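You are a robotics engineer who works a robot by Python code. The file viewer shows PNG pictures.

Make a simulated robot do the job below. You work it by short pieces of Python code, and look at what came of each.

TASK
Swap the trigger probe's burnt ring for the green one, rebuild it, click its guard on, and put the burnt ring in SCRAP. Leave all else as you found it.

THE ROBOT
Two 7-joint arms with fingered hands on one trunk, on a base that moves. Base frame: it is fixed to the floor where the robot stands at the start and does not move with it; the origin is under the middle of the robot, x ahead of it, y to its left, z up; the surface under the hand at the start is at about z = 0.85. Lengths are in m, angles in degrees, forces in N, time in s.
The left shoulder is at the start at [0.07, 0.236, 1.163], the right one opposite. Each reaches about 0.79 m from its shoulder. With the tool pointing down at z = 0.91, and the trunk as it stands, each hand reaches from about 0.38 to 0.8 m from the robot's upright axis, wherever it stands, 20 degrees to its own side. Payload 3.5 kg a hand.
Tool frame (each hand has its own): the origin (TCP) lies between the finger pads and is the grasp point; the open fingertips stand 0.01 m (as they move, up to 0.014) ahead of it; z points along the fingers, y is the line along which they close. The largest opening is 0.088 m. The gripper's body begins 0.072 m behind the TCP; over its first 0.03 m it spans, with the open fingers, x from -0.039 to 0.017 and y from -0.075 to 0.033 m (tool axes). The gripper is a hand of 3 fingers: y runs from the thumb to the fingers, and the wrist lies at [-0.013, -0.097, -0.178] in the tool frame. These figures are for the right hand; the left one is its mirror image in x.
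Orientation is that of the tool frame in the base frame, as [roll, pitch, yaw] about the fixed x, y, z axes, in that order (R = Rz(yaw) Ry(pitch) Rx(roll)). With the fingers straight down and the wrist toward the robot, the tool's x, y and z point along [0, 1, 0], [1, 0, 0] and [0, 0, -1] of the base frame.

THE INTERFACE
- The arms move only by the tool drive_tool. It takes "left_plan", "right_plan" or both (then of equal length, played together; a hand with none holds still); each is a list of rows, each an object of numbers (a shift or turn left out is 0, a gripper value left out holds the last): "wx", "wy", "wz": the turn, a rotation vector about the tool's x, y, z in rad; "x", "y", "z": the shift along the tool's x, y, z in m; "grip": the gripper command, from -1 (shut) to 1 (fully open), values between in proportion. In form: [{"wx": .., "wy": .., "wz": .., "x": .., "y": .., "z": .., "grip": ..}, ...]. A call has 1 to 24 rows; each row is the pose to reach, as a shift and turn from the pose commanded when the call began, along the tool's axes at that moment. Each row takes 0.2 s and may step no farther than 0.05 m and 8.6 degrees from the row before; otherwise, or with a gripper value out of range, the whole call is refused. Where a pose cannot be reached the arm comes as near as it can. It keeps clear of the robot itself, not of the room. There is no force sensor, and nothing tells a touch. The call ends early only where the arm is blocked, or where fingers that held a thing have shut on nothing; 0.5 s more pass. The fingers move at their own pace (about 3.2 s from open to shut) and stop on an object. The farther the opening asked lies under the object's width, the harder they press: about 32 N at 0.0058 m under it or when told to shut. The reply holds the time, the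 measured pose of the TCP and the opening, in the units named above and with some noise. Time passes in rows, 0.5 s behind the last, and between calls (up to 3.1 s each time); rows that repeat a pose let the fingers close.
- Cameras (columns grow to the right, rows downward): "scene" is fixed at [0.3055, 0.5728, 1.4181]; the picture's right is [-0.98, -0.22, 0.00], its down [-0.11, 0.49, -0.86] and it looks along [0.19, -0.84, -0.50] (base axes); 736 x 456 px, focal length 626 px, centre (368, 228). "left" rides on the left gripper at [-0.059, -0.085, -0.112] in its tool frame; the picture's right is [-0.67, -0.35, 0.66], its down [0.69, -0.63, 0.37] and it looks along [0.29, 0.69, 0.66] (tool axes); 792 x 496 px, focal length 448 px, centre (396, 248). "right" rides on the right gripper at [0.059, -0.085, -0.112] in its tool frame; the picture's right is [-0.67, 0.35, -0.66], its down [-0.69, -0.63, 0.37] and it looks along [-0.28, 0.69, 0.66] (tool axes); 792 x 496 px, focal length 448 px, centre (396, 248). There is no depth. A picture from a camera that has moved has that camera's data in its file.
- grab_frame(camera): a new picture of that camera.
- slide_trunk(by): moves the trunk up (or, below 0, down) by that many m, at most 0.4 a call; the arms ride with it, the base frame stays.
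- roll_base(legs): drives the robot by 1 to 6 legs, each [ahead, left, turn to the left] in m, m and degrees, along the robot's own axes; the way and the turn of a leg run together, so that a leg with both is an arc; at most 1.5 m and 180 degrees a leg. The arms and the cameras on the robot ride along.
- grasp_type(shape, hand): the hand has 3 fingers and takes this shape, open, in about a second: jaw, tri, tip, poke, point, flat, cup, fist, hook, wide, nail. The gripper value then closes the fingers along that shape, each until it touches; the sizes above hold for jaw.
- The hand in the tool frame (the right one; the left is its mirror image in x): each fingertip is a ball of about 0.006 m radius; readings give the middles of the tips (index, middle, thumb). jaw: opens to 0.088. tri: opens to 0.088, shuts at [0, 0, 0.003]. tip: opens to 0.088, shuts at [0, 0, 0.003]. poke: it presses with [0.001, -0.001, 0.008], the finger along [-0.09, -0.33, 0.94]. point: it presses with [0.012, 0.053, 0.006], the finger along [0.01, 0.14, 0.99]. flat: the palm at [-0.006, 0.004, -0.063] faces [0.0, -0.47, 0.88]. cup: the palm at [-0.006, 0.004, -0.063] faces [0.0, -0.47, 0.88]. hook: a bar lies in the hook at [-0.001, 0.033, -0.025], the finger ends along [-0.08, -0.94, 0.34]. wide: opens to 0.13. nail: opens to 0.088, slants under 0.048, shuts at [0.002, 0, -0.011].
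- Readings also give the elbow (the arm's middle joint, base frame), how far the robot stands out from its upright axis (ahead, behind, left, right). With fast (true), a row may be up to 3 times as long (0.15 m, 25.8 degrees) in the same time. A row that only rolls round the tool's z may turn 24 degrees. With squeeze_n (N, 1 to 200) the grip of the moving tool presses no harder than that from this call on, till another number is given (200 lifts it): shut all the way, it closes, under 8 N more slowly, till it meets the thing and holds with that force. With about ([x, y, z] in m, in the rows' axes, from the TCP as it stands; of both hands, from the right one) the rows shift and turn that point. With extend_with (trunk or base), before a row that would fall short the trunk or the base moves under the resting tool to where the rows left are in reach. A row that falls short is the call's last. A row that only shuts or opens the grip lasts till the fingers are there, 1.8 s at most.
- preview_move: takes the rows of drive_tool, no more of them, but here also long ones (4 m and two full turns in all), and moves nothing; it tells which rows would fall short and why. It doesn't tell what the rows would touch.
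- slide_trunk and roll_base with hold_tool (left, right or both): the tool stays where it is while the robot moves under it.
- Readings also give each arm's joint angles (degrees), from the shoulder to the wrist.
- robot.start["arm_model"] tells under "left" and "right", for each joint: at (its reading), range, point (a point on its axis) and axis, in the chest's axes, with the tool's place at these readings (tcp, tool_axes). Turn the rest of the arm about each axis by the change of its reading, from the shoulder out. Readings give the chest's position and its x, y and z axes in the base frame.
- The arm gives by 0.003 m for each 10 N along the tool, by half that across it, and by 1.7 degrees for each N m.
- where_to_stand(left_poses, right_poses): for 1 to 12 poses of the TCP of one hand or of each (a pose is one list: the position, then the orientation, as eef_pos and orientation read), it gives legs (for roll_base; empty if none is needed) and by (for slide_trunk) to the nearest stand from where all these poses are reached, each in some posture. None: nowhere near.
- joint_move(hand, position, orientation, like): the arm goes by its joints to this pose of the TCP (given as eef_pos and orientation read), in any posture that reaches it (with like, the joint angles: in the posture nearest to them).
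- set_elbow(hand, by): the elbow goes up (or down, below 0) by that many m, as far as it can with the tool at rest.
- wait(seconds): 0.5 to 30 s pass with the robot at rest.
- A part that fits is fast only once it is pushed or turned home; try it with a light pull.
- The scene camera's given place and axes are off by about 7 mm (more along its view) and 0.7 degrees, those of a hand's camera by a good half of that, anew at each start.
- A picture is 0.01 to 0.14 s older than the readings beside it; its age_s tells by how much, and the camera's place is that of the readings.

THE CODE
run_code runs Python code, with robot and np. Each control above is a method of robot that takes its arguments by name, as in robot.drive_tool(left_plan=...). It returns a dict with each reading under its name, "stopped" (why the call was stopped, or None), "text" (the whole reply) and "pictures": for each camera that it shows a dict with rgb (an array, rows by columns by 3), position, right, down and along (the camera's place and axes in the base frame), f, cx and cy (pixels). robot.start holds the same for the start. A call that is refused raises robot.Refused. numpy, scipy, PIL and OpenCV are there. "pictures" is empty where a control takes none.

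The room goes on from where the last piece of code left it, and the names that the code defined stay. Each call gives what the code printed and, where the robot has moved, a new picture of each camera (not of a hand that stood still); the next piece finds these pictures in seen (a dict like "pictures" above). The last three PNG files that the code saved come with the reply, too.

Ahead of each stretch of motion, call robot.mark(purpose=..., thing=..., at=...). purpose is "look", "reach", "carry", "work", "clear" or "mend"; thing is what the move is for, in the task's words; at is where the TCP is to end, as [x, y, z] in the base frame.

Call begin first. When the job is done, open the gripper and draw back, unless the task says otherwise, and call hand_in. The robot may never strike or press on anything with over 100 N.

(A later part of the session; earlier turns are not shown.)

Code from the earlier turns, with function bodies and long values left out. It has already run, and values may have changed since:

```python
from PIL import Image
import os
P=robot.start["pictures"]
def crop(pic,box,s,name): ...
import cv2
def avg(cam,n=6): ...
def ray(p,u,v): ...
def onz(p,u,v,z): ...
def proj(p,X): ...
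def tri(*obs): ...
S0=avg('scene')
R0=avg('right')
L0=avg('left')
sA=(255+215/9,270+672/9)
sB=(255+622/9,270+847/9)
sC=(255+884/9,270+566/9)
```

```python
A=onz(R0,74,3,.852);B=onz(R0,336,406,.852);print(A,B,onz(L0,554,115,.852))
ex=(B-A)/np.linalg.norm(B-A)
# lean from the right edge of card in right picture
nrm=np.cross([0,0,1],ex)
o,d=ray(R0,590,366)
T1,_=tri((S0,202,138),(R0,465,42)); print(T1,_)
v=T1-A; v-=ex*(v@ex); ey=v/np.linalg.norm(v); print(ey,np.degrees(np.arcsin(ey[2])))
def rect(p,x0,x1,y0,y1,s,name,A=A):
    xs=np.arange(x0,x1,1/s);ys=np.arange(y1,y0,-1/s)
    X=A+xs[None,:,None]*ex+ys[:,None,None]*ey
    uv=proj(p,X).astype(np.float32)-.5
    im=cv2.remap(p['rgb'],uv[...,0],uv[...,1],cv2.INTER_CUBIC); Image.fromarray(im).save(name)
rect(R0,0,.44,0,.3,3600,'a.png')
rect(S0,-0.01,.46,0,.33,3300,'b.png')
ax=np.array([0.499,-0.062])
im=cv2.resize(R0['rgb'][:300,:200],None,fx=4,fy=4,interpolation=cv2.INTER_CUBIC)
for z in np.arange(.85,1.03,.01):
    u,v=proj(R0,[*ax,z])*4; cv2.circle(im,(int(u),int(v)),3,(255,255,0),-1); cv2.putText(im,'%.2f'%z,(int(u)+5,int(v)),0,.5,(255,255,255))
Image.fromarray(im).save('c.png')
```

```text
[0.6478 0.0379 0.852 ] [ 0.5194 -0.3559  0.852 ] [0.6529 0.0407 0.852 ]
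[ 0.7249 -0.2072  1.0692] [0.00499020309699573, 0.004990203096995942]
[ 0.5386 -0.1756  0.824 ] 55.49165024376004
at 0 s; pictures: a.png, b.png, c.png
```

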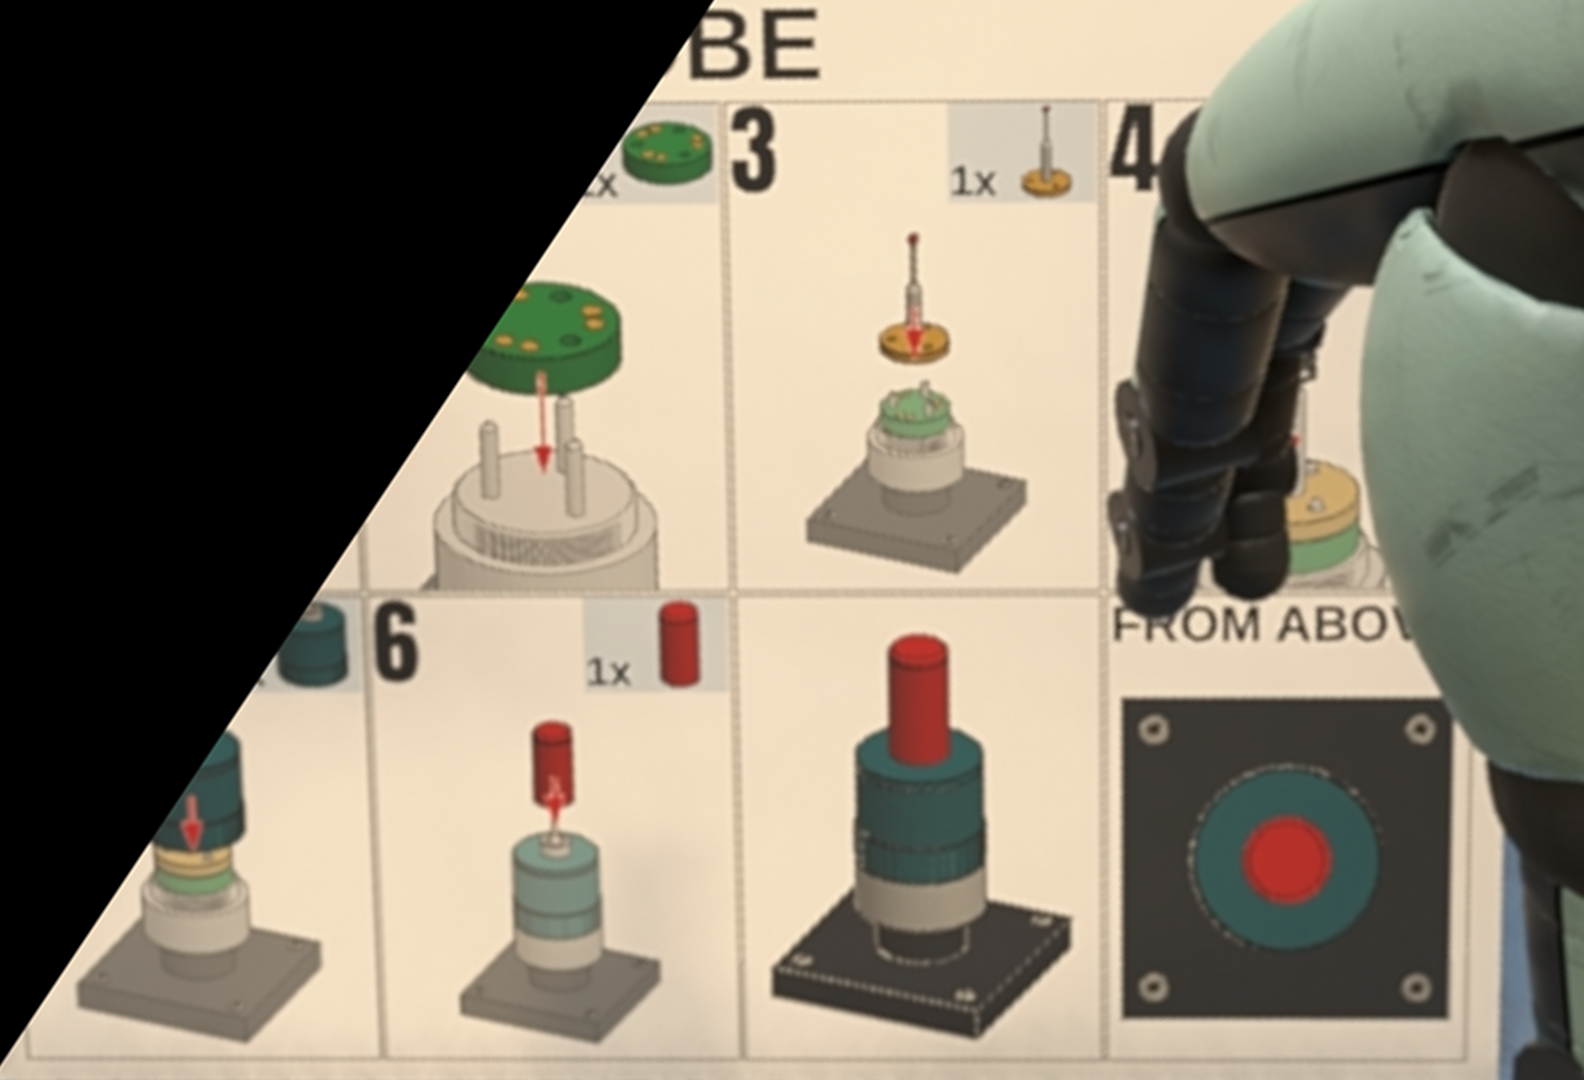

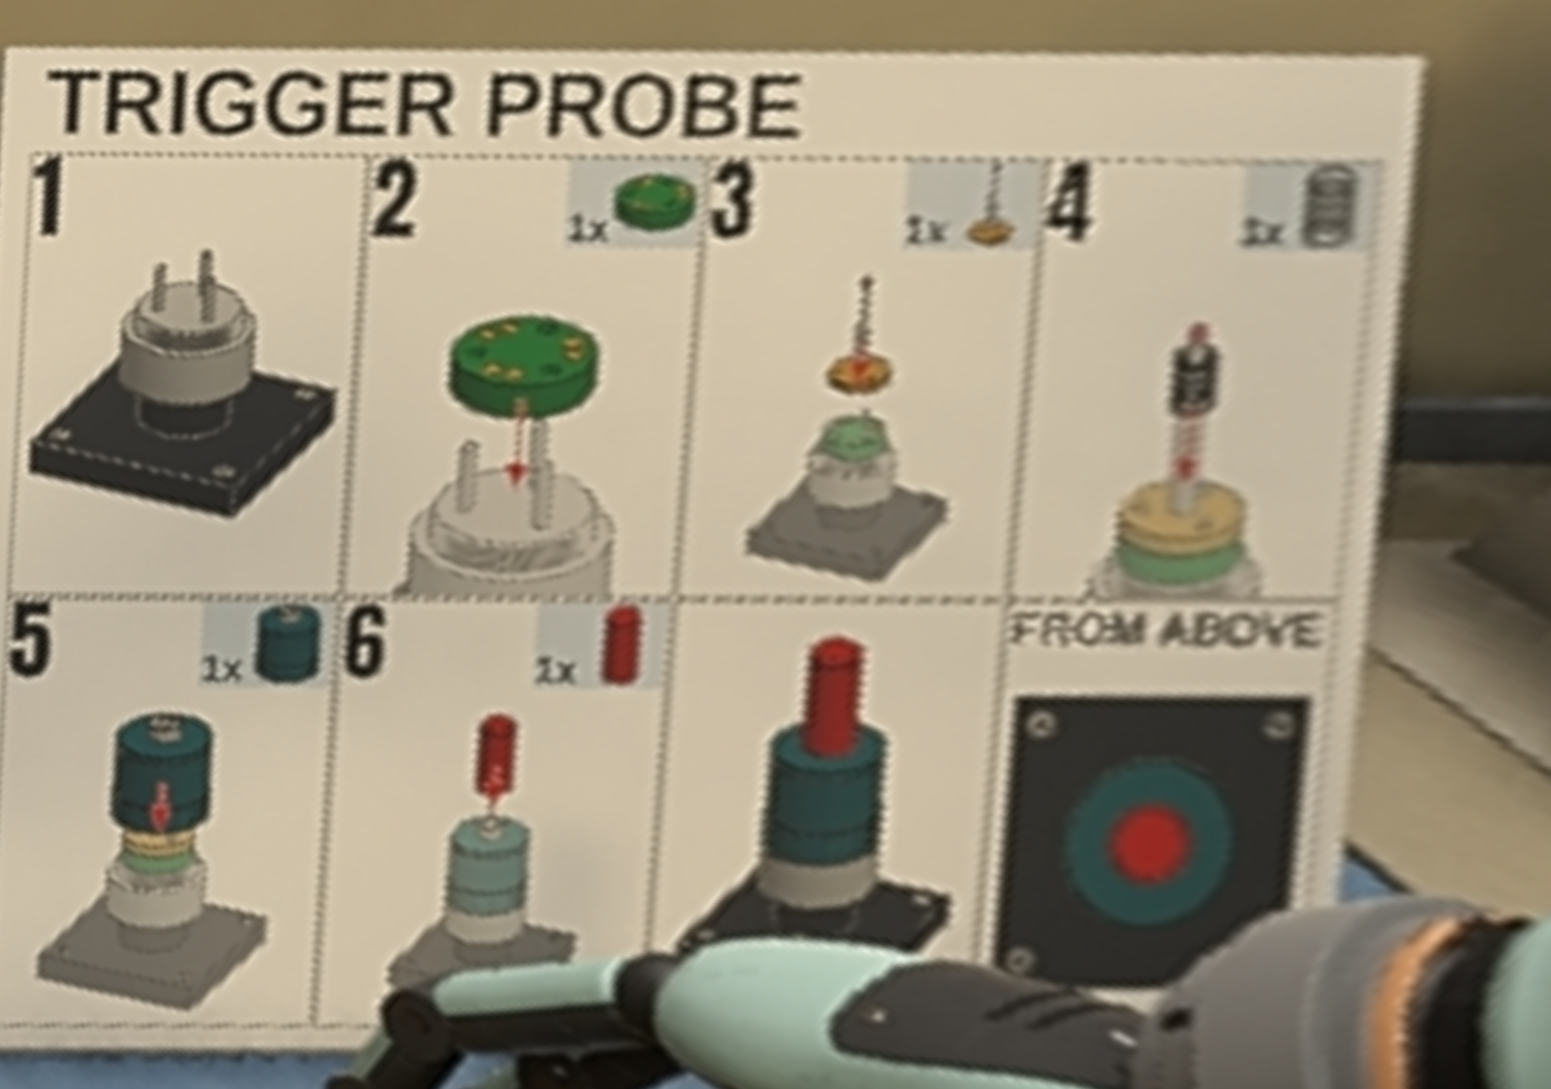

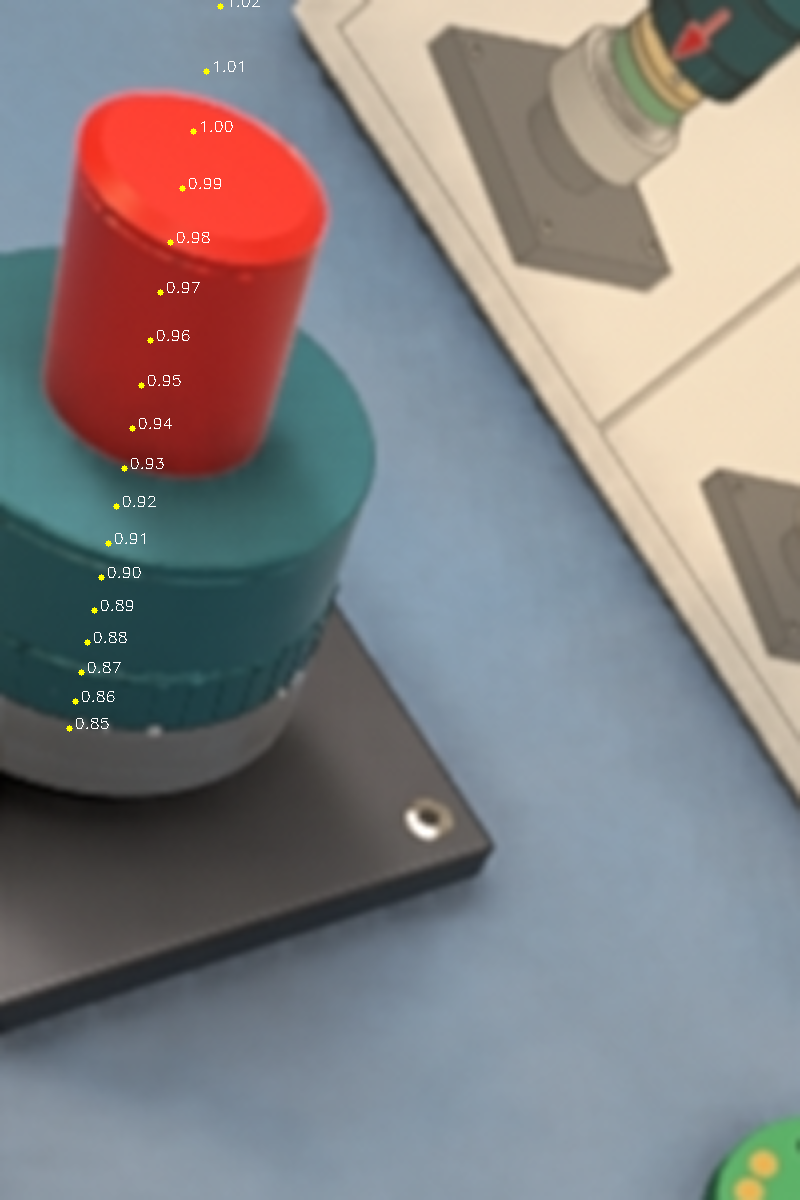

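```python
from scipy.spatial.transform import Rotation as Ro, Slerp
from scipy.optimize import least_squares
RB=np.array([[0,1,0],[1,0,0],[0,0,-1.]]).T
def RY(psi): return Ro.from_euler('z',psi,degrees=True).as_matrix()@RB
def meas(r,h): return np.array(r[h+'_eef_pos'],float),Ro.from_euler('xyz',r[h+'_orientation'],degrees=True).as_matrix()
g=robot.grab_frame(camera='right'); print(g.keys()); print(g['text'])
for i in range(4):
    g=robot.grab_frame(camera='right'); p=g['pictures']['right']; print(p['position'],p['along'],g.get('right_eef_pos'),g.get('right_orientation'))
CMD={h:(np.array(robot.start[h+'_eef_pos'],float),RY(0)) for h in ('left','right')}
def row(h,p,R,grip=None):
    p0,Ra=CMD[h]; d=Ra.T@(np.array(p)-p0); w=Ro.from_matrix(Ra.T@R).as_rotvec()
    r=dict(x=d[0],y=d[1],z=d[2],wx=w[0],wy=w[1],wz=w[2]); r={k:float(v) for k,v in r.items()}
    if grip is not None: r['grip']=float(grip)
    return r
for psi in (-60,-30,0,30,60,90,120):
    r=robot.preview_move(right_plan=[row('right',[.5,-.066,1.04],RY(psi)),row('right',[.5,-.066,.93],RY(psi))]); print('R',psi,r['text'][:300])
for psi in (0,-30,-60,-90):
    r=robot.preview_move(left_plan=[row('left',[.5,-.066,1.04],RY(psi)),row('left',[.5,-.066,.93],RY(psi))]); print('L',psi,r['text'][:300])
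ims=[]
for h,pp in (('right',R0),('left',L0)):
    im=cv2.resize(pp['rgb'],None,fx=4,fy=4,interpolation=cv2.INTER_CUBIC); p,R=meas(robot.start,h)
    for t in robot.start[h+'_fingertips']:
        X=p+R@np.array(t);u,v=proj(pp,X)*4; w=(X-pp['position'])@pp['along']; cv2.circle(im,(int(u),int(v)),int(4*448.5*.006/w),(255,255,0),1)
    ims.append(im[800:,1100:2150])
Image.fromarray(np.hstack(ims)).save('a.png')
```

```text
dict_keys(['stopped', 'text', 'taken', 'pictures'])
taken
[ 0.3479 -0.1791  1.2071] [ 0.6931 -0.2857 -0.6619] None None
[ 0.3479 -0.1791  1.2071] [ 0.6931 -0.2857 -0.6619] None None
[ 0.3479 -0.1791  1.2071] [ 0.6931 -0.2857 -0.6619] None None
[ 0.3479 -0.1791  1.2071] [ 0.6931 -0.2857 -0.6619] None None
R -60 every row is in reach
right fingertips at the last pose, as now bent (base frame): [[0.528, -0.105, 0.929], [0.516, -0.113, 0.928], [0.474, -0.022, 0.93]]
R -30 every row is in reach
right fingertips at the last pose, as now bent (base frame): [[0.544, -0.085, 0.929], [0.538, -0.098, 0.928], [0.456, -0.04, 0.93]]
R 0 every row is in reach
right fingertips at the last pose, as now bent (base frame): [[0.548, -0.06, 0.929], [0.549, -0.074, 0.928], [0.449, -0.065, 0.93]]
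R 30 every row is in reach
right fingertips at the last pose, as now bent (base frame): [[0.539, -0.036, 0.929], [0.547, -0.048, 0.928], [0.456, -0.09, 0.93]]
R 60 every row is in reach
right fingertips at the last pose, as now bent (base frame): [[0.519, -0.02, 0.929], [0.532, -0.026, 0.928], [0.474, -0.109, 0.93]]
R 90 every row is in reach
right fingertips at the last pose, as now bent (base frame): [[0.494, -0.016, 0.929], [0.508, -0.015, 0.928], [0.499, -0.115, 0.93]]
R 120 every row is in reach
right fingertips at the last pose, as now bent (base frame): [[0.47, -0.025, 0.929], [0.482, -0.017, 0.928], [0.524, -0.109, 0.93]]
L 0 every row is in reach
left fingertips at the last pose, as now bent (base frame): [[0.547, -0.072, 0.929], [0.548, -0.058, 0.928], [0.448, -0.067, 0.93]]
L -30 every row is in reach
left fingertips at the last pose, as now bent (base frame): [[0.538, -0.096, 0.929], [0.546, -0.084, 0.928], [0.455, -0.042, 0.93]]
L -60 every row is in reach
left fingertips at the last pose, as now bent (base frame): [[0.518, -0.112, 0.929], [0.531, -0.106, 0.928], [0.473, -0.024, 0.93]]
L -90 every row is in reach
left fingertips at the last pose, as now bent (base frame): [[0.493, -0.116, 0.929], [0.507, -0.117, 0.928], [0.498, -0.017, 0.93]]
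at 0 s; pictures: scene
```

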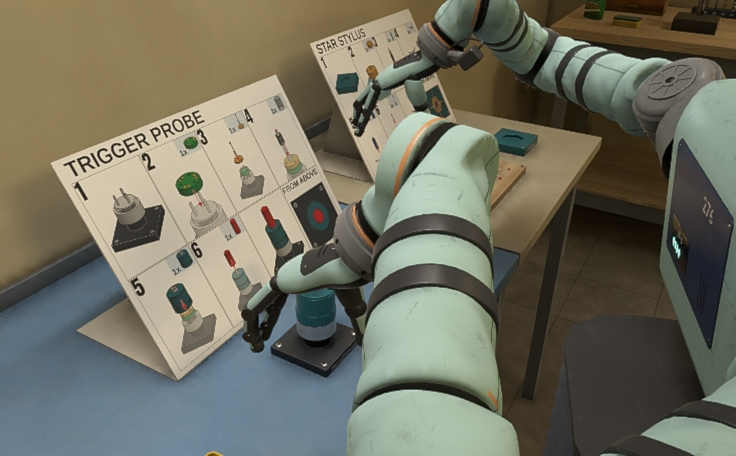

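View /workdir/runs/start0/a.png

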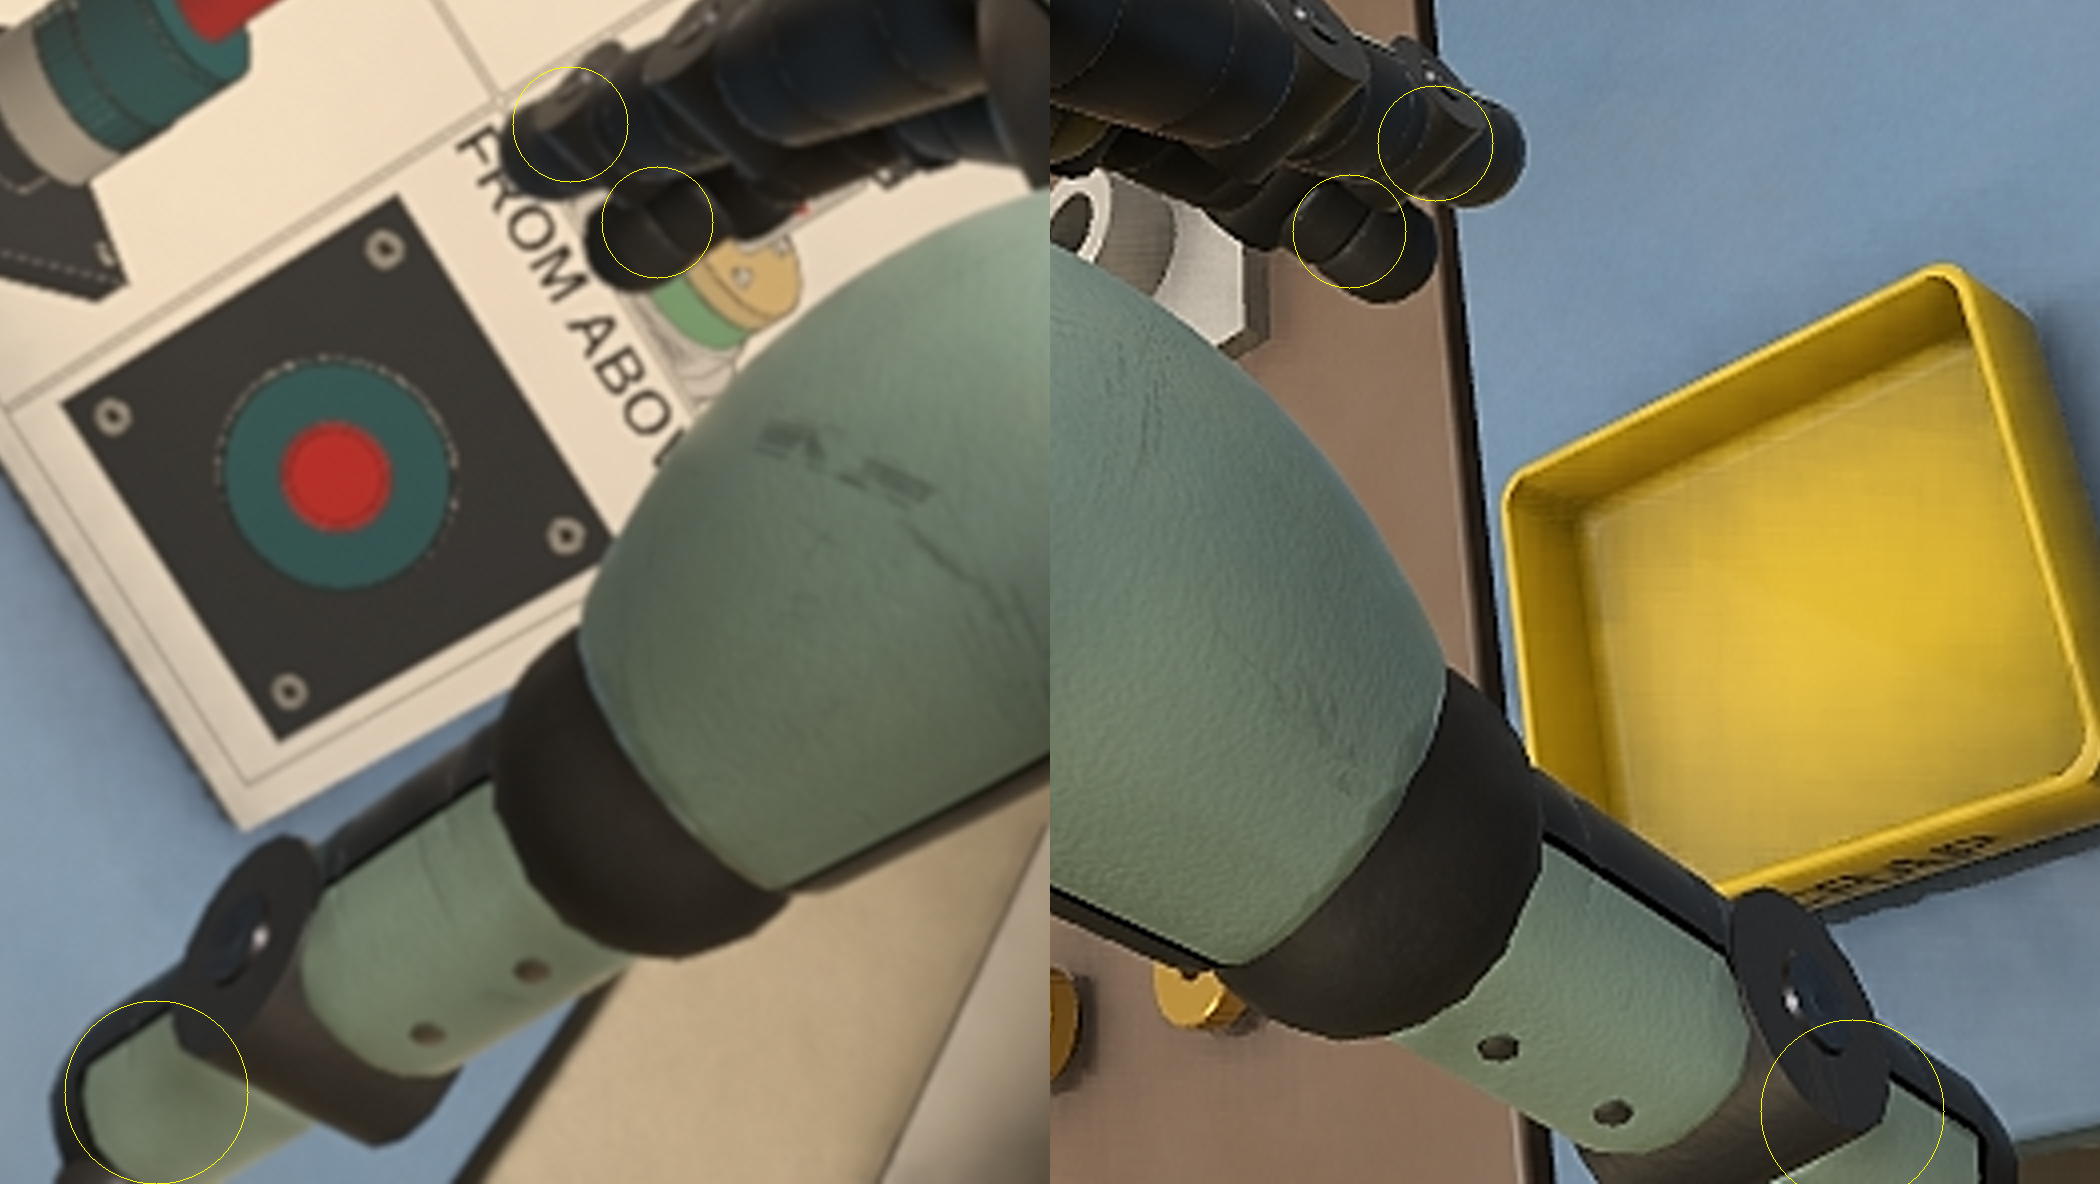

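```python
# commanded pose from the preview (no motion)
import re,json
def cmd_from_preview(h,tips,n=12):
    rs=np.random.RandomState(0);E=[]
    p0,Ra=CMD[h]
    for i in range(n):
        d=rs.uniform(-.003,.003,3)
        t=robot.preview_move(**{h+'_plan':[row(h,p0+d,Ra)]})['text']
        F=np.array(json.loads(re.search(r'base frame\): (\[\[.*\]\])',t).group(1)))
        E.append((F-(p0+d+np.array(tips)@Ra.T)).mean(0))
    return p0+np.mean(E,0),np.std(E,0)
for h in CMD:
    c,s=cmd_from_preview(h,robot.start[h+'_fingertips']); print(h,c,s); CMD[h]=(c,CMD[h][1])
W={'left':.088,'right':.088}
CAMT={'right':np.array([.059,-.085,-.112]),'left':np.array([-.059,-.085,-.112])}
def camR(p):
    M=np.array([p['right'],p['down'],p['along']]).T; U,_,V=np.linalg.svd(M); return U@V
Mx=np.diag([-1,1,1.])
_a=RB.T@camR(R0); _b=Mx@RB.T@camR(L0)@Mx; U,_,V=np.linalg.svd(_a+_b)
CAMR={'right':U@V,'left':Mx@U@V@Mx}
def toolpose(p,h):
    R=camR(p)@CAMR[h].T; return np.array(p['position'])-R@CAMT[h],R
def path(h,wps,w=None,v=.18,om=35,blend=.03,n=None):
    # wps: list of (pos, R or None); rounded corners, eased timing
    p0,Ra=CMD[h]; Ps=[p0];Rs=[Ra]
    for p,R in wps:
        Ps.append(np.array(p,float)); Rs.append(Rs[-1] if R is None else (RY(R) if np.isscalar(R) else R))
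    Ps=np.array(Ps); T=[0]
    for i in range(1,len(Ps)):
        a=np.degrees(Ro.from_matrix(Rs[i-1].T@Rs[i]).magnitude())
        T.append(T[-1]+max(np.linalg.norm(Ps[i]-Ps[i-1])/v,a/om,1e-3))
    T=np.array(T); sl=Slerp(T,Ro.from_matrix(np.array(Rs)))
    lin=lambda t:np.array([np.interp(t,T,Ps[:,k]) for k in range(3)])
    def pos(t):
        for i in range(1,len(Ps)-1):
            la=max(np.linalg.norm(Ps[i]-Ps[i-1]),1e-6);lb=max(np.linalg.norm(Ps[i+1]-Ps[i]),1e-6)
            ta=T[i]-(T[i]-T[i-1])*min(.5,blend/la);tb=T[i]+(T[i+1]-T[i])*min(.5,blend/lb)
            if ta<t<tb:
                s=(t-ta)/(tb-ta); return (1-s)**2*lin(ta)+2*s*(1-s)*Ps[i]+s*s*lin(tb)
        return lin(t)
    if n is None:
        n=int(np.ceil(T[-1]/.2))+2
        if w is not None: n=max(n,int(abs(w-W[h])/.088*16)-1)
        n=min(24,n)
    wt=np.ones(n)
    if n>=5: wt[0]=wt[-1]=.35; wt[1]=wt[-2]=.75
    ts=np.minimum(np.cumsum(wt)/wt.sum()*T[-1],T[-1])
    return [(pos(t),sl(t).as_matrix(),None if w is None else W[h]+(w-W[h])*min(1,(i+1)/max(1,.8*n))) for i,t in enumerate(ts)]
LAST={}
def play(quiet=False,**kw):
    pl={h:kw.pop(h) for h in ('left','right') if h in kw}
    n=max(len(v) for v in pl.values())
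    for h,v in pl.items():
        v=v+[v[-1]]*(n-len(v)); kw[h+'_plan']=[row(h,p,R,None if w is None else np.clip(2*w/.088-1,-1,1)) for p,R,w in v]
    r=robot.drive_tool(**kw); LAST['r']=r
    for h,v in pl.items():
        CMD[h]=(np.array(v[-1][0]),v[-1][1])
        ws=[x[2] for x in v if x[2] is not None]
        if ws: W[h]=ws[-1]
    if r['stopped']: print('STOPPED',r['stopped'],r['text'])
    if not quiet:
        for h in pl: state(h)
    return r
def state(h):
    r=LAST['r']; pic=r['pictures'].get(h) or robot.grab_frame(camera=h)['pictures'][h]
    p,R=toolpose(pic,h); e=np.degrees(Ro.from_matrix(R@CMD[h][1].T).as_rotvec())
    print(h,'t',r['clock'],'cmd',CMD[h][0],'cam-err mm',np.round((p-CMD[h][0])*1e3,1),'read-err',np.round((np.array(r[h+'_eef_pos'])-CMD[h][0])*1e3,1),'rot',np.round(e,2),'w',r[h+'_gripper_width'],'\n   tips',r[h+'_fingertips'],'J',r[h+'_joint angles'])
def both(lw,rw,lk={},rk={},**kw):
    n=max(len(path('left',lw,**lk)),len(path('right',rw,**rk)))
    return play(left=path('left',lw,n=n,**lk),right=path('right',rw,n=n,**rk),**kw)
robot.mark(purpose='reach',thing='guard',at=[.5,-.067,.985])
r=both([([.497,-.055,1.04],-45)],[([.49,-.225,1.05],40)],lk=dict(w=.055))
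print(r['text'])
L1=avg('left');R1=avg('right');S1=avg('scene');r1=r
```

```text
left [0.4359 0.1617 1.0521] [0.0004 0.0003 0.0003]
right [ 0.4334 -0.2381  1.0967] [0.0003 0.0003 0.0004]
left t 3.1 cmd [ 0.497 -0.055  1.04 ] cam-err mm [ 0.1  0.7 -0.9] read-err [ 0.   0.5 -0.7] rot [ 0.15 -0.05 -0.09] w 0.0554 
   tips [[-0.0054, 0.0334, 0.0028], [0.0087, 0.0328, 0.003], [0.0002, -0.0339, 0.0024]] J [79.6, 26.9, -45.0, 99.4, 89.5, -102.2, 63.6]
right t 3.1 cmd [ 0.49  -0.225  1.05 ] cam-err mm [0.5 1.1 0.1] read-err [-0.6  0.3 -0.3] rot [0.14 0.07 0.15] w 0.0876 
   tips [[0.0055, 0.0491, 0.0023], [-0.0091, 0.0492, 0.0029], [0.0003, -0.0499, 0.001]] J [48.7, 50.9, -5.9, 114.3, 111.1, -119.0, 47.1]
clock: 3.1
left_eef_pos: [0.497, -0.0545, 1.0393]
left_orientation: [-180.0, -0.1, 45.0]
left_gripper_width: 0.0554
left_shape: jaw
left_fingertips: [[-0.0054, 0.0334, 0.0028], [0.0087, 0.0328, 0.003], [0.0002, -0.0339, 0.0024]]
left_joint angles: [79.6, 26.9, -45.0, 99.4, 89.5, -102.2, 63.6]
left_elbow: [0.3628, 0.2745, 1.105]
right_eef_pos: [0.4894, -0.2247, 1.0497]
right_orientation: [180.0, -0.2, 130.0]
right_gripper_width: 0.0876
right_shape: jaw
right_fingertips: [[0.0055, 0.0491, 0.0023], [-0.0091, 0.0492, 0.0029], [0.0003, -0.0499, 0.001]]
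right_joint angles: [48.7, 50.9, -5.9, 114.3, 111.1, -119.0, 47.1]
right_elbow: [0.2578, -0.4388, 1.0369]
left joints allow a turn about the tool's z of: [110.0, -100.0]
right joints allow a turn about the tool's z of: [90.0, -70.0]
trunk travel left (down, up): [-0.232, 0.223]
robot x, y, heading: [-0.0012, 0.0023, 0.4]
stands out: [0.55, 0.23, 0.338, 0.517]
chest position: [0.0144, -0.0008, 1.1546]
chest axes: [[0.9908, 0.0001, -0.1354], [0.0, 1.0, 0.0009], [0.1354, -0.0009, 0.9908]]
at 3 s; pictures: scene, right, left
```

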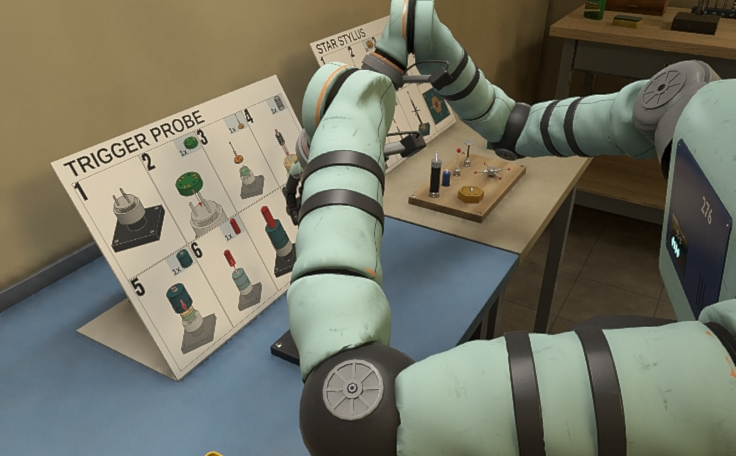

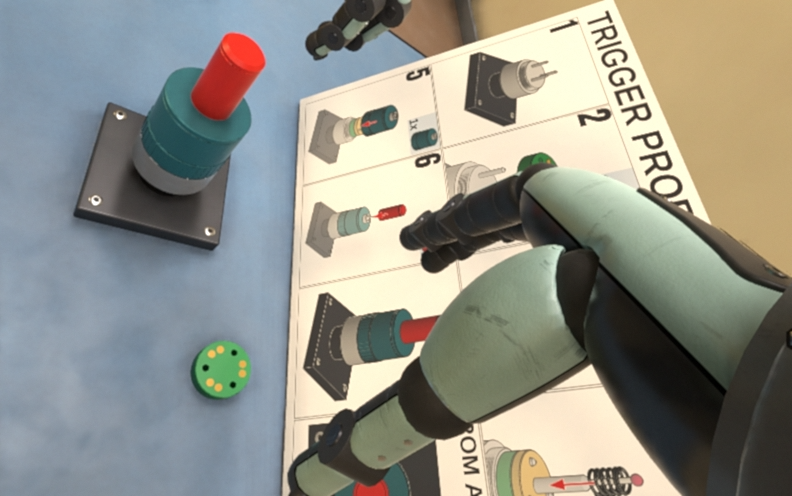

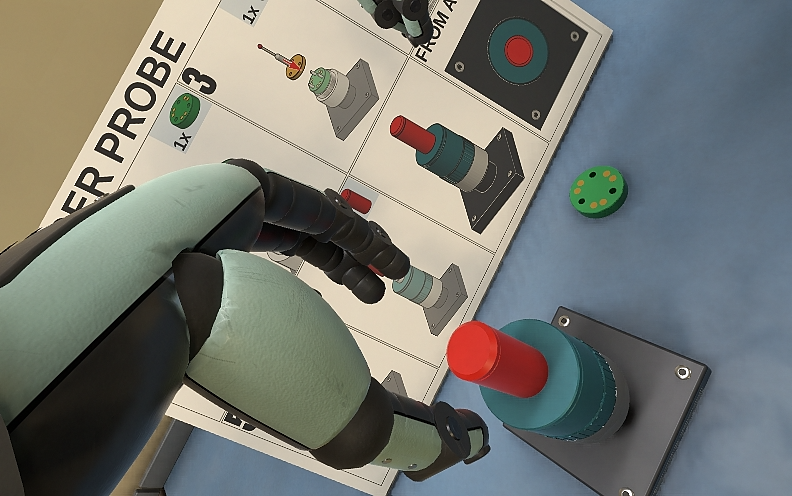

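```python
CAL={'left':np.zeros(6),'right':np.zeros(6),'scene':np.zeros(6)}
def fix(p,h,c=None,dp=None):
    c=CAL[h] if c is None else c
    M=camR(p); q=dict(p); q['position']=np.array(p['position'])+M@c[:3]; M=M@Ro.from_rotvec(c[3:]).as_matrix()
    if dp is not None: q['position']=q['position']+dp[:3]; M=Ro.from_rotvec(dp[3:]).as_matrix()@M
    q['right'],q['down'],q['along']=M.T; return q
IM={'R0':(R0,'right'),'L0':(L0,'left'),'R1':(R1,'right'),'L1':(L1,'left'),'S0':(S0,'scene')}
DP={}
def cam(k): return fix(*IM[k],dp=DP.get(k))
SC=2500
def rectg(p):
    xs=np.arange(-.02,.45,1/SC);ys=np.arange(-.02,.33,1/SC)
    X=A+xs[None,:,None]*ex+ys[:,None,None]*ey
    uv=proj(p,X).astype(np.float32)-.5
    g=cv2.cvtColor(p['rgb'],cv2.COLOR_RGB2GRAY).astype(np.float32)
    return cv2.GaussianBlur(cv2.remap(g,uv[...,0],uv[...,1],cv2.INTER_CUBIC),(0,0),2.0)
def cardX(x,y): return A+(x/SC-.02)*ex+(y/SC-.02)*ey
def cardobs(keys,search=40,hw=28):
    G={k:rectg(cam(k)) for k in keys}; obs=[];pts={};used=[]
    for ref in keys:
        if IM[ref][1]=='scene': continue
        cs=cv2.goodFeaturesToTrack(G[ref],150,.01,35,blockSize=15)
        if cs is None: continue
        for x,y in cs[:,0].astype(int):
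            if min(x,y)<hw+search or x>=G[ref].shape[1]-hw-search or y>=G[ref].shape[0]-hw-search: continue
            if any(abs(x-a)+abs(y-b)<35 for a,b in used): continue
            t=G[ref][y-hw:y+hw+1,x-hw:x+hw+1]
            if t.min()<3: continue
            o=[]
            for k in keys:
                if k==ref: continue
                m=cv2.matchTemplate(G[k][y-hw-search:y+hw+search+1,x-hw-search:x+hw+search+1],t,cv2.TM_CCOEFF_NORMED)
                _,mv,_,(i,j)=cv2.minMaxLoc(m)
                if mv>.955 and 0<i<2*search and 0<j<2*search:
                    dx=.5*(m[j,i-1]-m[j,i+1])/(m[j,i-1]-2*mv+m[j,i+1]);dy=.5*(m[j-1,i]-m[j+1,i])/(m[j-1,i]-2*mv+m[j+1,i])
                    if np.isfinite(dx+dy): o.append((k,proj(cam(k),cardX(x+i-search+dx,y+j-search+dy))))
            if o:
                pid='c%d'%len(pts);pts[pid]=cardX(x,y);used.append((x,y))
                for k,uv in o+[(ref,proj(cam(ref),cardX(x,y)))]: obs.append((k,pid,*uv))
    return obs,pts
def blob(p,u,v,r=4,mode='dark'):
    im=p['rgb'].astype(float)
    g={'dark':-im[...,1],'gold':im[...,0],'bright':im.mean(2)}[mode]
    for _ in range(4):
        x0,y0=int(u-r-1),int(v-r-1);yy,xx=np.mgrid[y0:y0+2*int(r)+4,x0:x0+2*int(r)+4]
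        ok=(np.hypot(xx+.5-u,yy+.5-v)<r)&(yy<496)&(xx<792); a=g[np.clip(yy,0,495),np.clip(xx,0,791)]
        lo=np.percentile(a[ok],35);hi=a[ok].max(); w=np.clip((a-lo)/(hi-lo)-.3,0,.5)*ok
        u=(w*(xx+.5)).sum()/w.sum();v=(w*(yy+.5)).sum()/w.sum()
    return u,v
def sheet(items,name,s=8):
    out=[]
    for p,box,pts in items:
        im=cv2.resize(p['rgb'][box[1]:box[3],box[0]:box[2]],None,fx=s,fy=s,interpolation=cv2.INTER_CUBIC)
        for q in pts:
            q=np.array(q)
            if q.ndim==1: cv2.drawMarker(im,(int((q[0]-box[0])*s),int((q[1]-box[1])*s)),(255,0,255),0,9,1)
            else:
                for a in q: cv2.circle(im,(int((a[0]-box[0])*s),int((a[1]-box[1])*s)),1,(255,255,0),-1)
        out.append(im)
    H=max(o.shape[0] for o in out)
    Image.fromarray(np.hstack([np.pad(o,((0,H-o.shape[0]),(0,0),(0,0))) for o in out])).save(name)
MAN=[]
for k,l in {'R0':[(202,286),(191,310),(218.5,308),(107,204.5)],'R1':[(233,352),(206,368),(233,384),(120,115),(96,200.5),(209,231)],'L1':[(592,175),(612,190),(586,201),(564.5,321),(683,372)],'L0':[(740,80.5)]}.items():
    for i,uv in enumerate(l):
        hole=i<3 and k!='L0'
        b=blob(IM[k][0],*uv,r=5 if hole else 3.2); X=onz(IM[k][0],*b,.861); MAN.append([k,None,*b,X]); print(k,np.round(b,2),X)
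sheet([(IM[k][0],(int(u)-12,int(v)-12,int(u)+12,int(v)+12),[(u,v)]) for k,_,u,v,X in MAN],'a.png',5)
obs,pts=cardobs(list(IM)); print(len(obs),len(pts),{k:sum(o[0]==k for o in obs) for k in IM})
crop(R1,(460,420,660,496),7,'b.png');crop(L1,(230,25,390,150),8,'c.png')
```

```text
R0 [202.4  286.59] [ 0.5211 -0.1986  0.861 ]
R0 [190.89 309.96] [ 0.5006 -0.2043  0.861 ]
R0 [218.58 308.35] [ 0.5157 -0.2192  0.861 ]
R0 [107.37 204.24] [ 0.5231 -0.1088  0.861 ]
R1 [234.15 352.85] [ 0.5259 -0.1975  0.861 ]
R1 [205.67 367.94] [ 0.5054 -0.2031  0.861 ]
R1 [232.9  384.93] [ 0.5206 -0.218   0.861 ]
R1 [120.85 113.24] [ 0.4816 -0.0159  0.861 ]
R1 [ 96.25 199.47] [ 0.4589 -0.0842  0.861 ]
R1 [210.59 230.67] [ 0.5275 -0.1068  0.861 ]
L1 [592.68 174.68] [ 0.5159 -0.2122  0.861 ]
L1 [612.69 190.86] [ 0.5009 -0.1969  0.861 ]
L1 [581.74 201.38] [ 0.5216 -0.1913  0.861 ]
L1 [563.68 320.63] [ 0.5243 -0.1029  0.861 ]
L1 [684.39 372.57] [ 0.4541 -0.0791  0.861 ]
L0 [739.18  80.96] [ 0.547 -0.04   0.861]
338 133 {'R0': 106, 'L0': 11, 'R1': 77, 'L1': 70, 'S0': 74}
at 3 s; pictures: a.png, b.png, c.png
```

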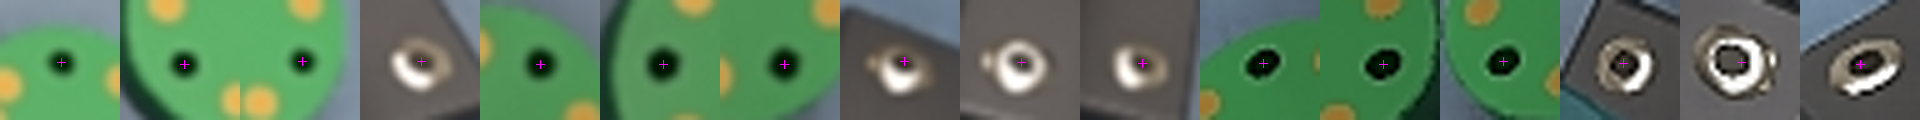

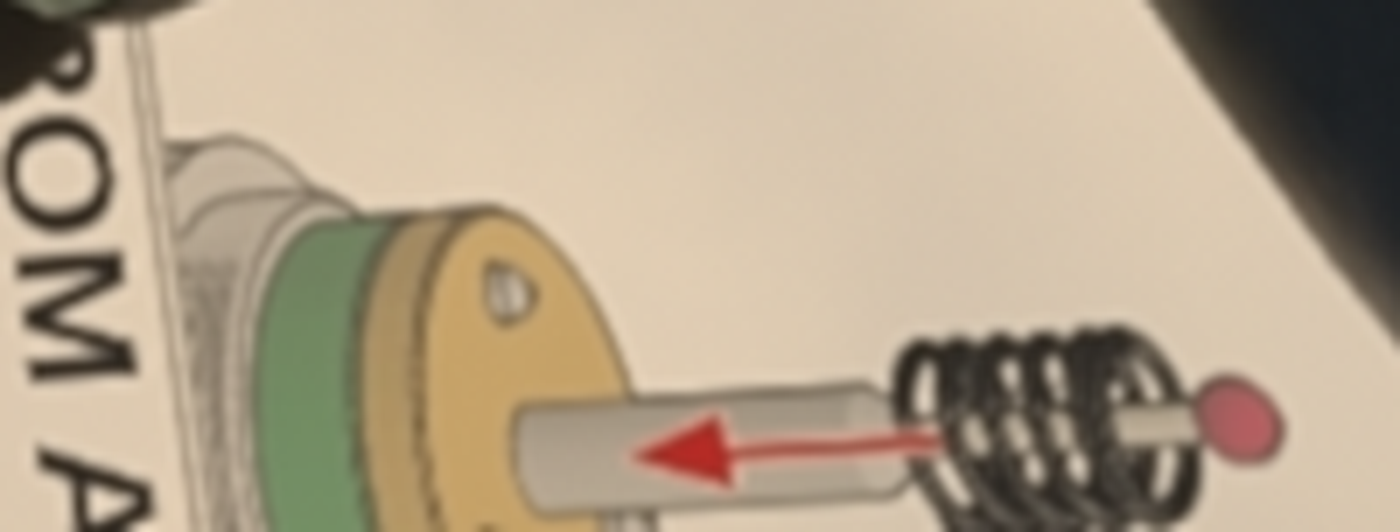

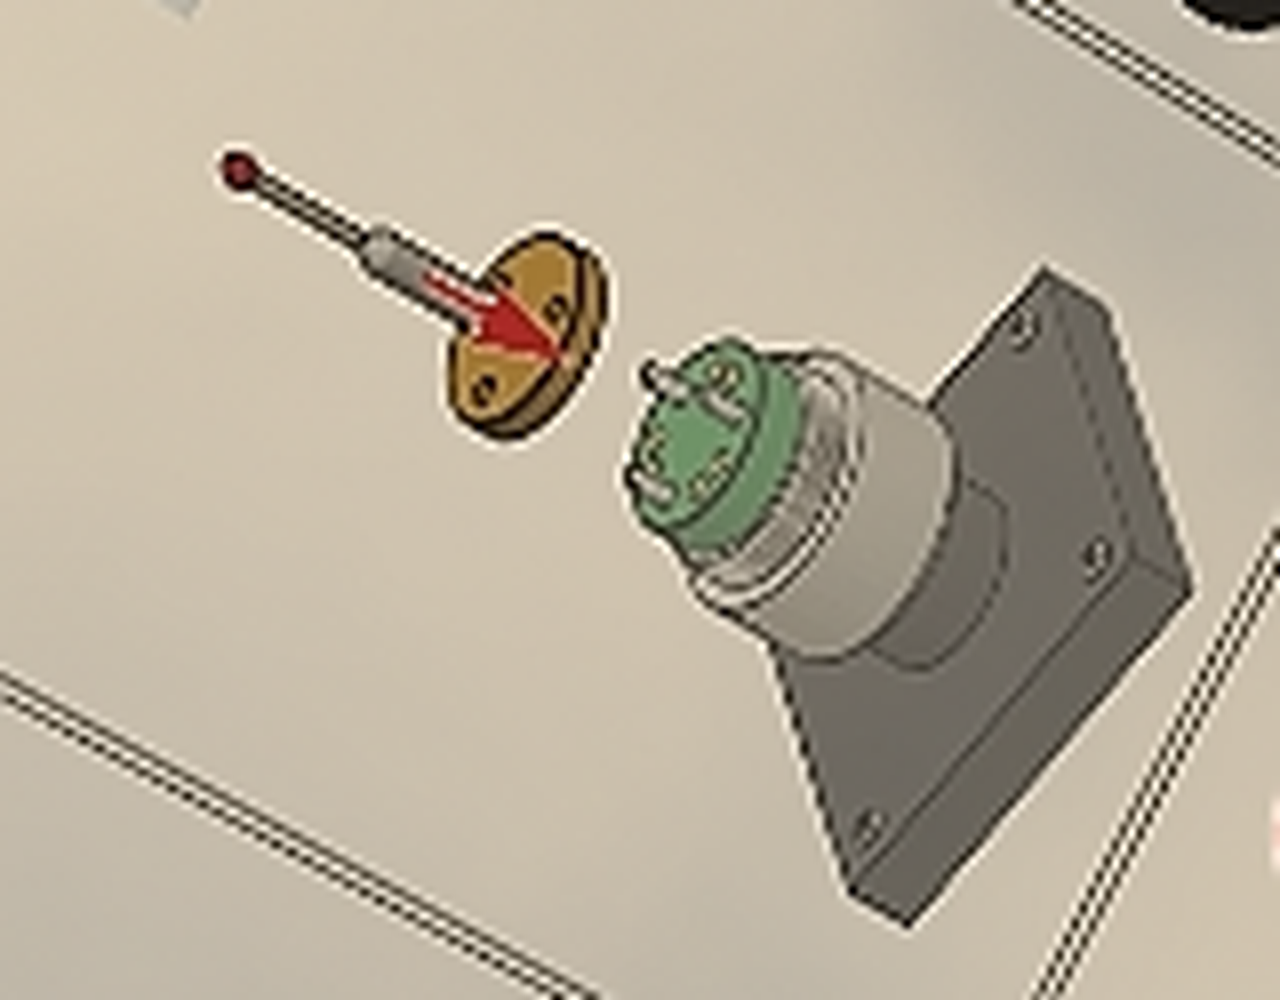

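```python
names=['h0','h1','h2','sD','h0','h1','h2','sB','sC','sD','h2','h1','h0','sD','sC','sA']
MO=[(m[0],n,m[2],m[3]) for m,n in zip(MAN,names)]
MO[14]=('L1','sC',682.0,372.3)
MO+= [('S0','sA',255+216/9,270+666/9),('S0','sB',255+622/9,270+841/9),('S0','sC',255+882/9,270+560/9)]
MP={n:m[4] for m,n in zip(MAN,names)}
from scipy.sparse import lil_matrix
def BA(obs,pts,sp=.0004,sr=.0015):
    global A,ex,ey
    keys=list(IM);hs=['left','right','scene'];pid=sorted({o[1] for o in obs});pi={n:i for i,n in enumerate(pid)}
    iscard=np.array([n[0]=='c' for n in pid]); en=np.cross(ex,ey)
    x0=np.concatenate([np.concatenate([CAL[h] for h in hs]),np.concatenate([DP.get(k,np.zeros(6)) for k in keys]),np.zeros(3),np.array([pts[n] for n in pid]).ravel()])
    o0=18+6*len(keys); by={k:(np.array([pi[o[1]] for o in obs if o[0]==k],int),np.array([o[2:4] for o in obs if o[0]==k]).reshape(-1,2)) for k in keys}
    def f(x,raw=False):
        X=x[o0+3:].reshape(-1,3);res=[];d={}
        for i,k in enumerate(keys):
            p,h=IM[k];q=fix(p,h,x[6*hs.index(h):6*hs.index(h)+6],x[18+6*i:24+6*i]);e=proj(q,X[by[k][0]])-by[k][1];d[k]=e
            e=e/.4; n2=(e**2).sum(1,keepdims=True)+1e-9; res.append((e*np.sqrt(2*np.log1p(n2/2)/n2)).ravel())
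        if raw: return d
        D=X[iscard]-A; res.append((D@en-x[o0]-x[o0+1]*(D@ex)-x[o0+2]*(D@ey))/.0001)
        res.append(x[:18]/np.array(([.0025]*3+[.005]*3)*2+[.006]*3+[.009]*3))
        res.append(x[18:o0]/np.array(([sp]*3+[sr]*3)*len(keys)))
        z=np.array([X[pi[n],2] for n in ('sA','sB','sC','sD')]);res.append((z-z.mean())/.0002)
        return np.concatenate(res)
    x=x0
    for it in range(25):
        r0=f(x); J=np.zeros((len(r0),len(x)))
        for j in range(o0+3):
            y=x.copy();y[j]+=1e-7;J[:,j]=(f(y)-r0)/1e-7
        own=np.concatenate([np.repeat(by[k][0],2) for k in keys]+[np.where(iscard)[0]])
        for a in range(3):
            y=x.copy();y[o0+3+a::3]+=1e-7;dd=(f(y)-r0)/1e-7;J[np.arange(len(own)),o0+3+3*own+a]=dd[:len(own)]
        for a,n in enumerate(('sA','sB','sC','sD')): J[-4:,o0+3+3*pi[n]+2]=(np.eye(4)[a]-.25)/.0002
        dx=-np.linalg.solve(J.T@J+1e2*np.eye(len(x)),J.T@r0)
        s=min((1,.5,.25,.1,.03),key=lambda s:(f(x+s*dx)**2).sum()); x=x+s*dx
        if np.abs(s*dx[:o0]).max()<2e-6: break
    sd=np.sqrt(np.diag(np.linalg.inv(J.T@J+1e2*np.eye(len(x)))))
    for i,h in enumerate(hs): CAL[h]=x[6*i:6*i+6]; print(h,np.round(CAL[h]*1e3,1),'+-',np.round(sd[6*i:6*i+6]*1e3,1))
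    d=f(x,True)
    for i,k in enumerate(keys): DP[k]=x[18+6*i:24+6*i]; print(k,len(d[k]),'med px %.2f'%np.median(np.linalg.norm(d[k],axis=1)),np.round(DP[k]*1e3,1))
    X=x[o0+3:].reshape(-1,3)
    for n in pid:
        if n[0]!='c': MP[n]=X[pi[n]]; print(n,MP[n],np.round(sd[o0+3:].reshape(-1,3)[pi[n]]*1e3,1))
    A=A+en*x[o0];ex=ex+en*x[o0+1];ex/=np.linalg.norm(ex);ey=ey+en*x[o0+2];ey-=ex*(ex@ey);ey/=np.linalg.norm(ey)
BA(obs+MO,{**pts,**MP})
obs,pts=cardobs(list(IM),search=12); print(len(obs))
BA(obs+MO,{**pts,**MP})
print('centre',np.mean([MP[n] for n in ('sA','sB','sC','sD')],0),'ring',np.mean([MP[n] for n in ('h0','h1','h2')],0))
```

```text
left [ 0.3 -0.6  2.3 -2.  -5.3 -5.9] +- [1.4 1.2 1.3 3.2 2.7 2.4]
right [-1.4 -2.8 -4.2  5.9  2.3  7.6] +- [1.4 1.3 1.3 3.  2.6 2.5]
scene [ 0.9  2.7 10.1  3.3 14.7 -2.8] +- [3.1 2.9 3.6 3.  3.8 3.2]
R0 110 med px 0.10 [ 0.2  0.2 -0.   0.3 -0.4  0.8]
L0 12 med px 3.48 [ 0.   0.2 -0.   0.8 -0.   0.8]
R1 83 med px 0.18 [-0.1 -0.2  0.1  0.3 -0.1 -1. ]
L1 75 med px 0.25 [-0.1 -0.1 -0.  -0.8  0.3 -0.1]
S0 77 med px 0.24 [ 0.  -0.  -0.  -0.1  0.2 -0.3]
h0 [ 0.5245 -0.1927  0.8609] [1.3 1.1 2.4]
h1 [ 0.5037 -0.1983  0.8608] [1.2 1.1 2.4]
h2 [ 0.5189 -0.2135  0.861 ] [1.3 1.2 2.4]
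sA [ 0.5468 -0.0349  0.8668] [1.4 1.1 2.3]
sB [ 0.4787 -0.0118  0.8668] [1.2 1.  2.3]
sC [ 0.456  -0.0801  0.8667] [1.  0.9 2.3]
sD [ 0.5239 -0.1029  0.8668] [1.3 1.  2.3]
333
left [-0.1 -0.2  2.5 -0.7 -5.2 -6.1] +- [1.4 1.2 1.3 3.  2.6 2.3]
right [-1.2 -3.  -3.9  6.4  2.4  7.5] +- [1.3 1.2 1.3 2.8 2.6 2.4]
scene [-0.9  2.7 10.3  3.5 16.2 -3.1] +- [2.7 2.7 3.5 2.8 3.5 3. ]
R0 79 med px 0.09 [ 0.1  0.2 -0.   0.6 -0.4  1.1]
L0 12 med px 0.12 [-0.   0.2  0.   1.   0.1  0.5]
R1 87 med px 0.04 [-0.  -0.2  0.1  0.2 -0.3 -1.3]
L1 60 med px 0.12 [-0.1 -0.2 -0.  -1.1  0.4  0. ]
S0 114 med px 0.05 [ 0.  -0.  -0.  -0.2  0.3 -0.3]
h0 [ 0.5247 -0.1925  0.8615] [1.3 1.1 2.4]
h1 [ 0.504  -0.1981  0.8615] [1.2 1.1 2.4]
h2 [ 0.5191 -0.2133  0.8616] [1.3 1.2 2.4]
sA [ 0.5468 -0.0345  0.8672] [1.4 1.  2.3]
sB [ 0.4792 -0.0118  0.8672] [1.1 1.  2.3]
sC [ 0.4564 -0.08    0.8671] [1.  0.9 2.3]
sD [ 0.5242 -0.1028  0.8672] [1.3 1.  2.3]
centre [ 0.5016 -0.0573  0.8672] ring [ 0.516  -0.2013  0.8615]
at 3 s; pictures: none, as the robot has not moved
```

```python
AX=np.array([.5016,-.0573])
def circ(c,z,r,n=60):
    t=np.linspace(0,2*np.pi,n,endpoint=False); return np.stack([c[0]+r*np.cos(t),c[1]+r*np.sin(t),z+0*t],1)
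prof=[(.9995,.0100),(.998,.0115),(.951,.0115),(.950,.025),(.917,.0255),(.902,.0255),(.882,.026)]
sheet([(IM[k][0],b,[proj(cam(k),circ(AX,z,r)) for z,r in prof]) for k,b in (('R1',(110,20,280,220)),('L1',(435,290,645,470)))],'a.png',5)
GR=np.array([.516,-.2013])
sheet([(IM[k][0],b,[proj(cam(k),circ(GR,z,.018,40)) for z in (.8615,.8515)]) for k,b in (('R1',(185,333,260,408)),('L1',(562,155,637,230)))],'b.png',10)
print(tri((cam('R1'),74.5,216),(cam('L1'),711,371)), tri((cam('R1'),78,208),(cam('L1'),707.5,365)))
```

```text
(array([ 0.4463, -0.085 ,  0.8527]), [0.00019869914616957803, 0.00019869914616951412]) (array([ 0.4459, -0.0858,  0.8659]), [0.0003534649049323999, 0.00035346490493236933])
at 3 s; pictures: a.png, b.png
```

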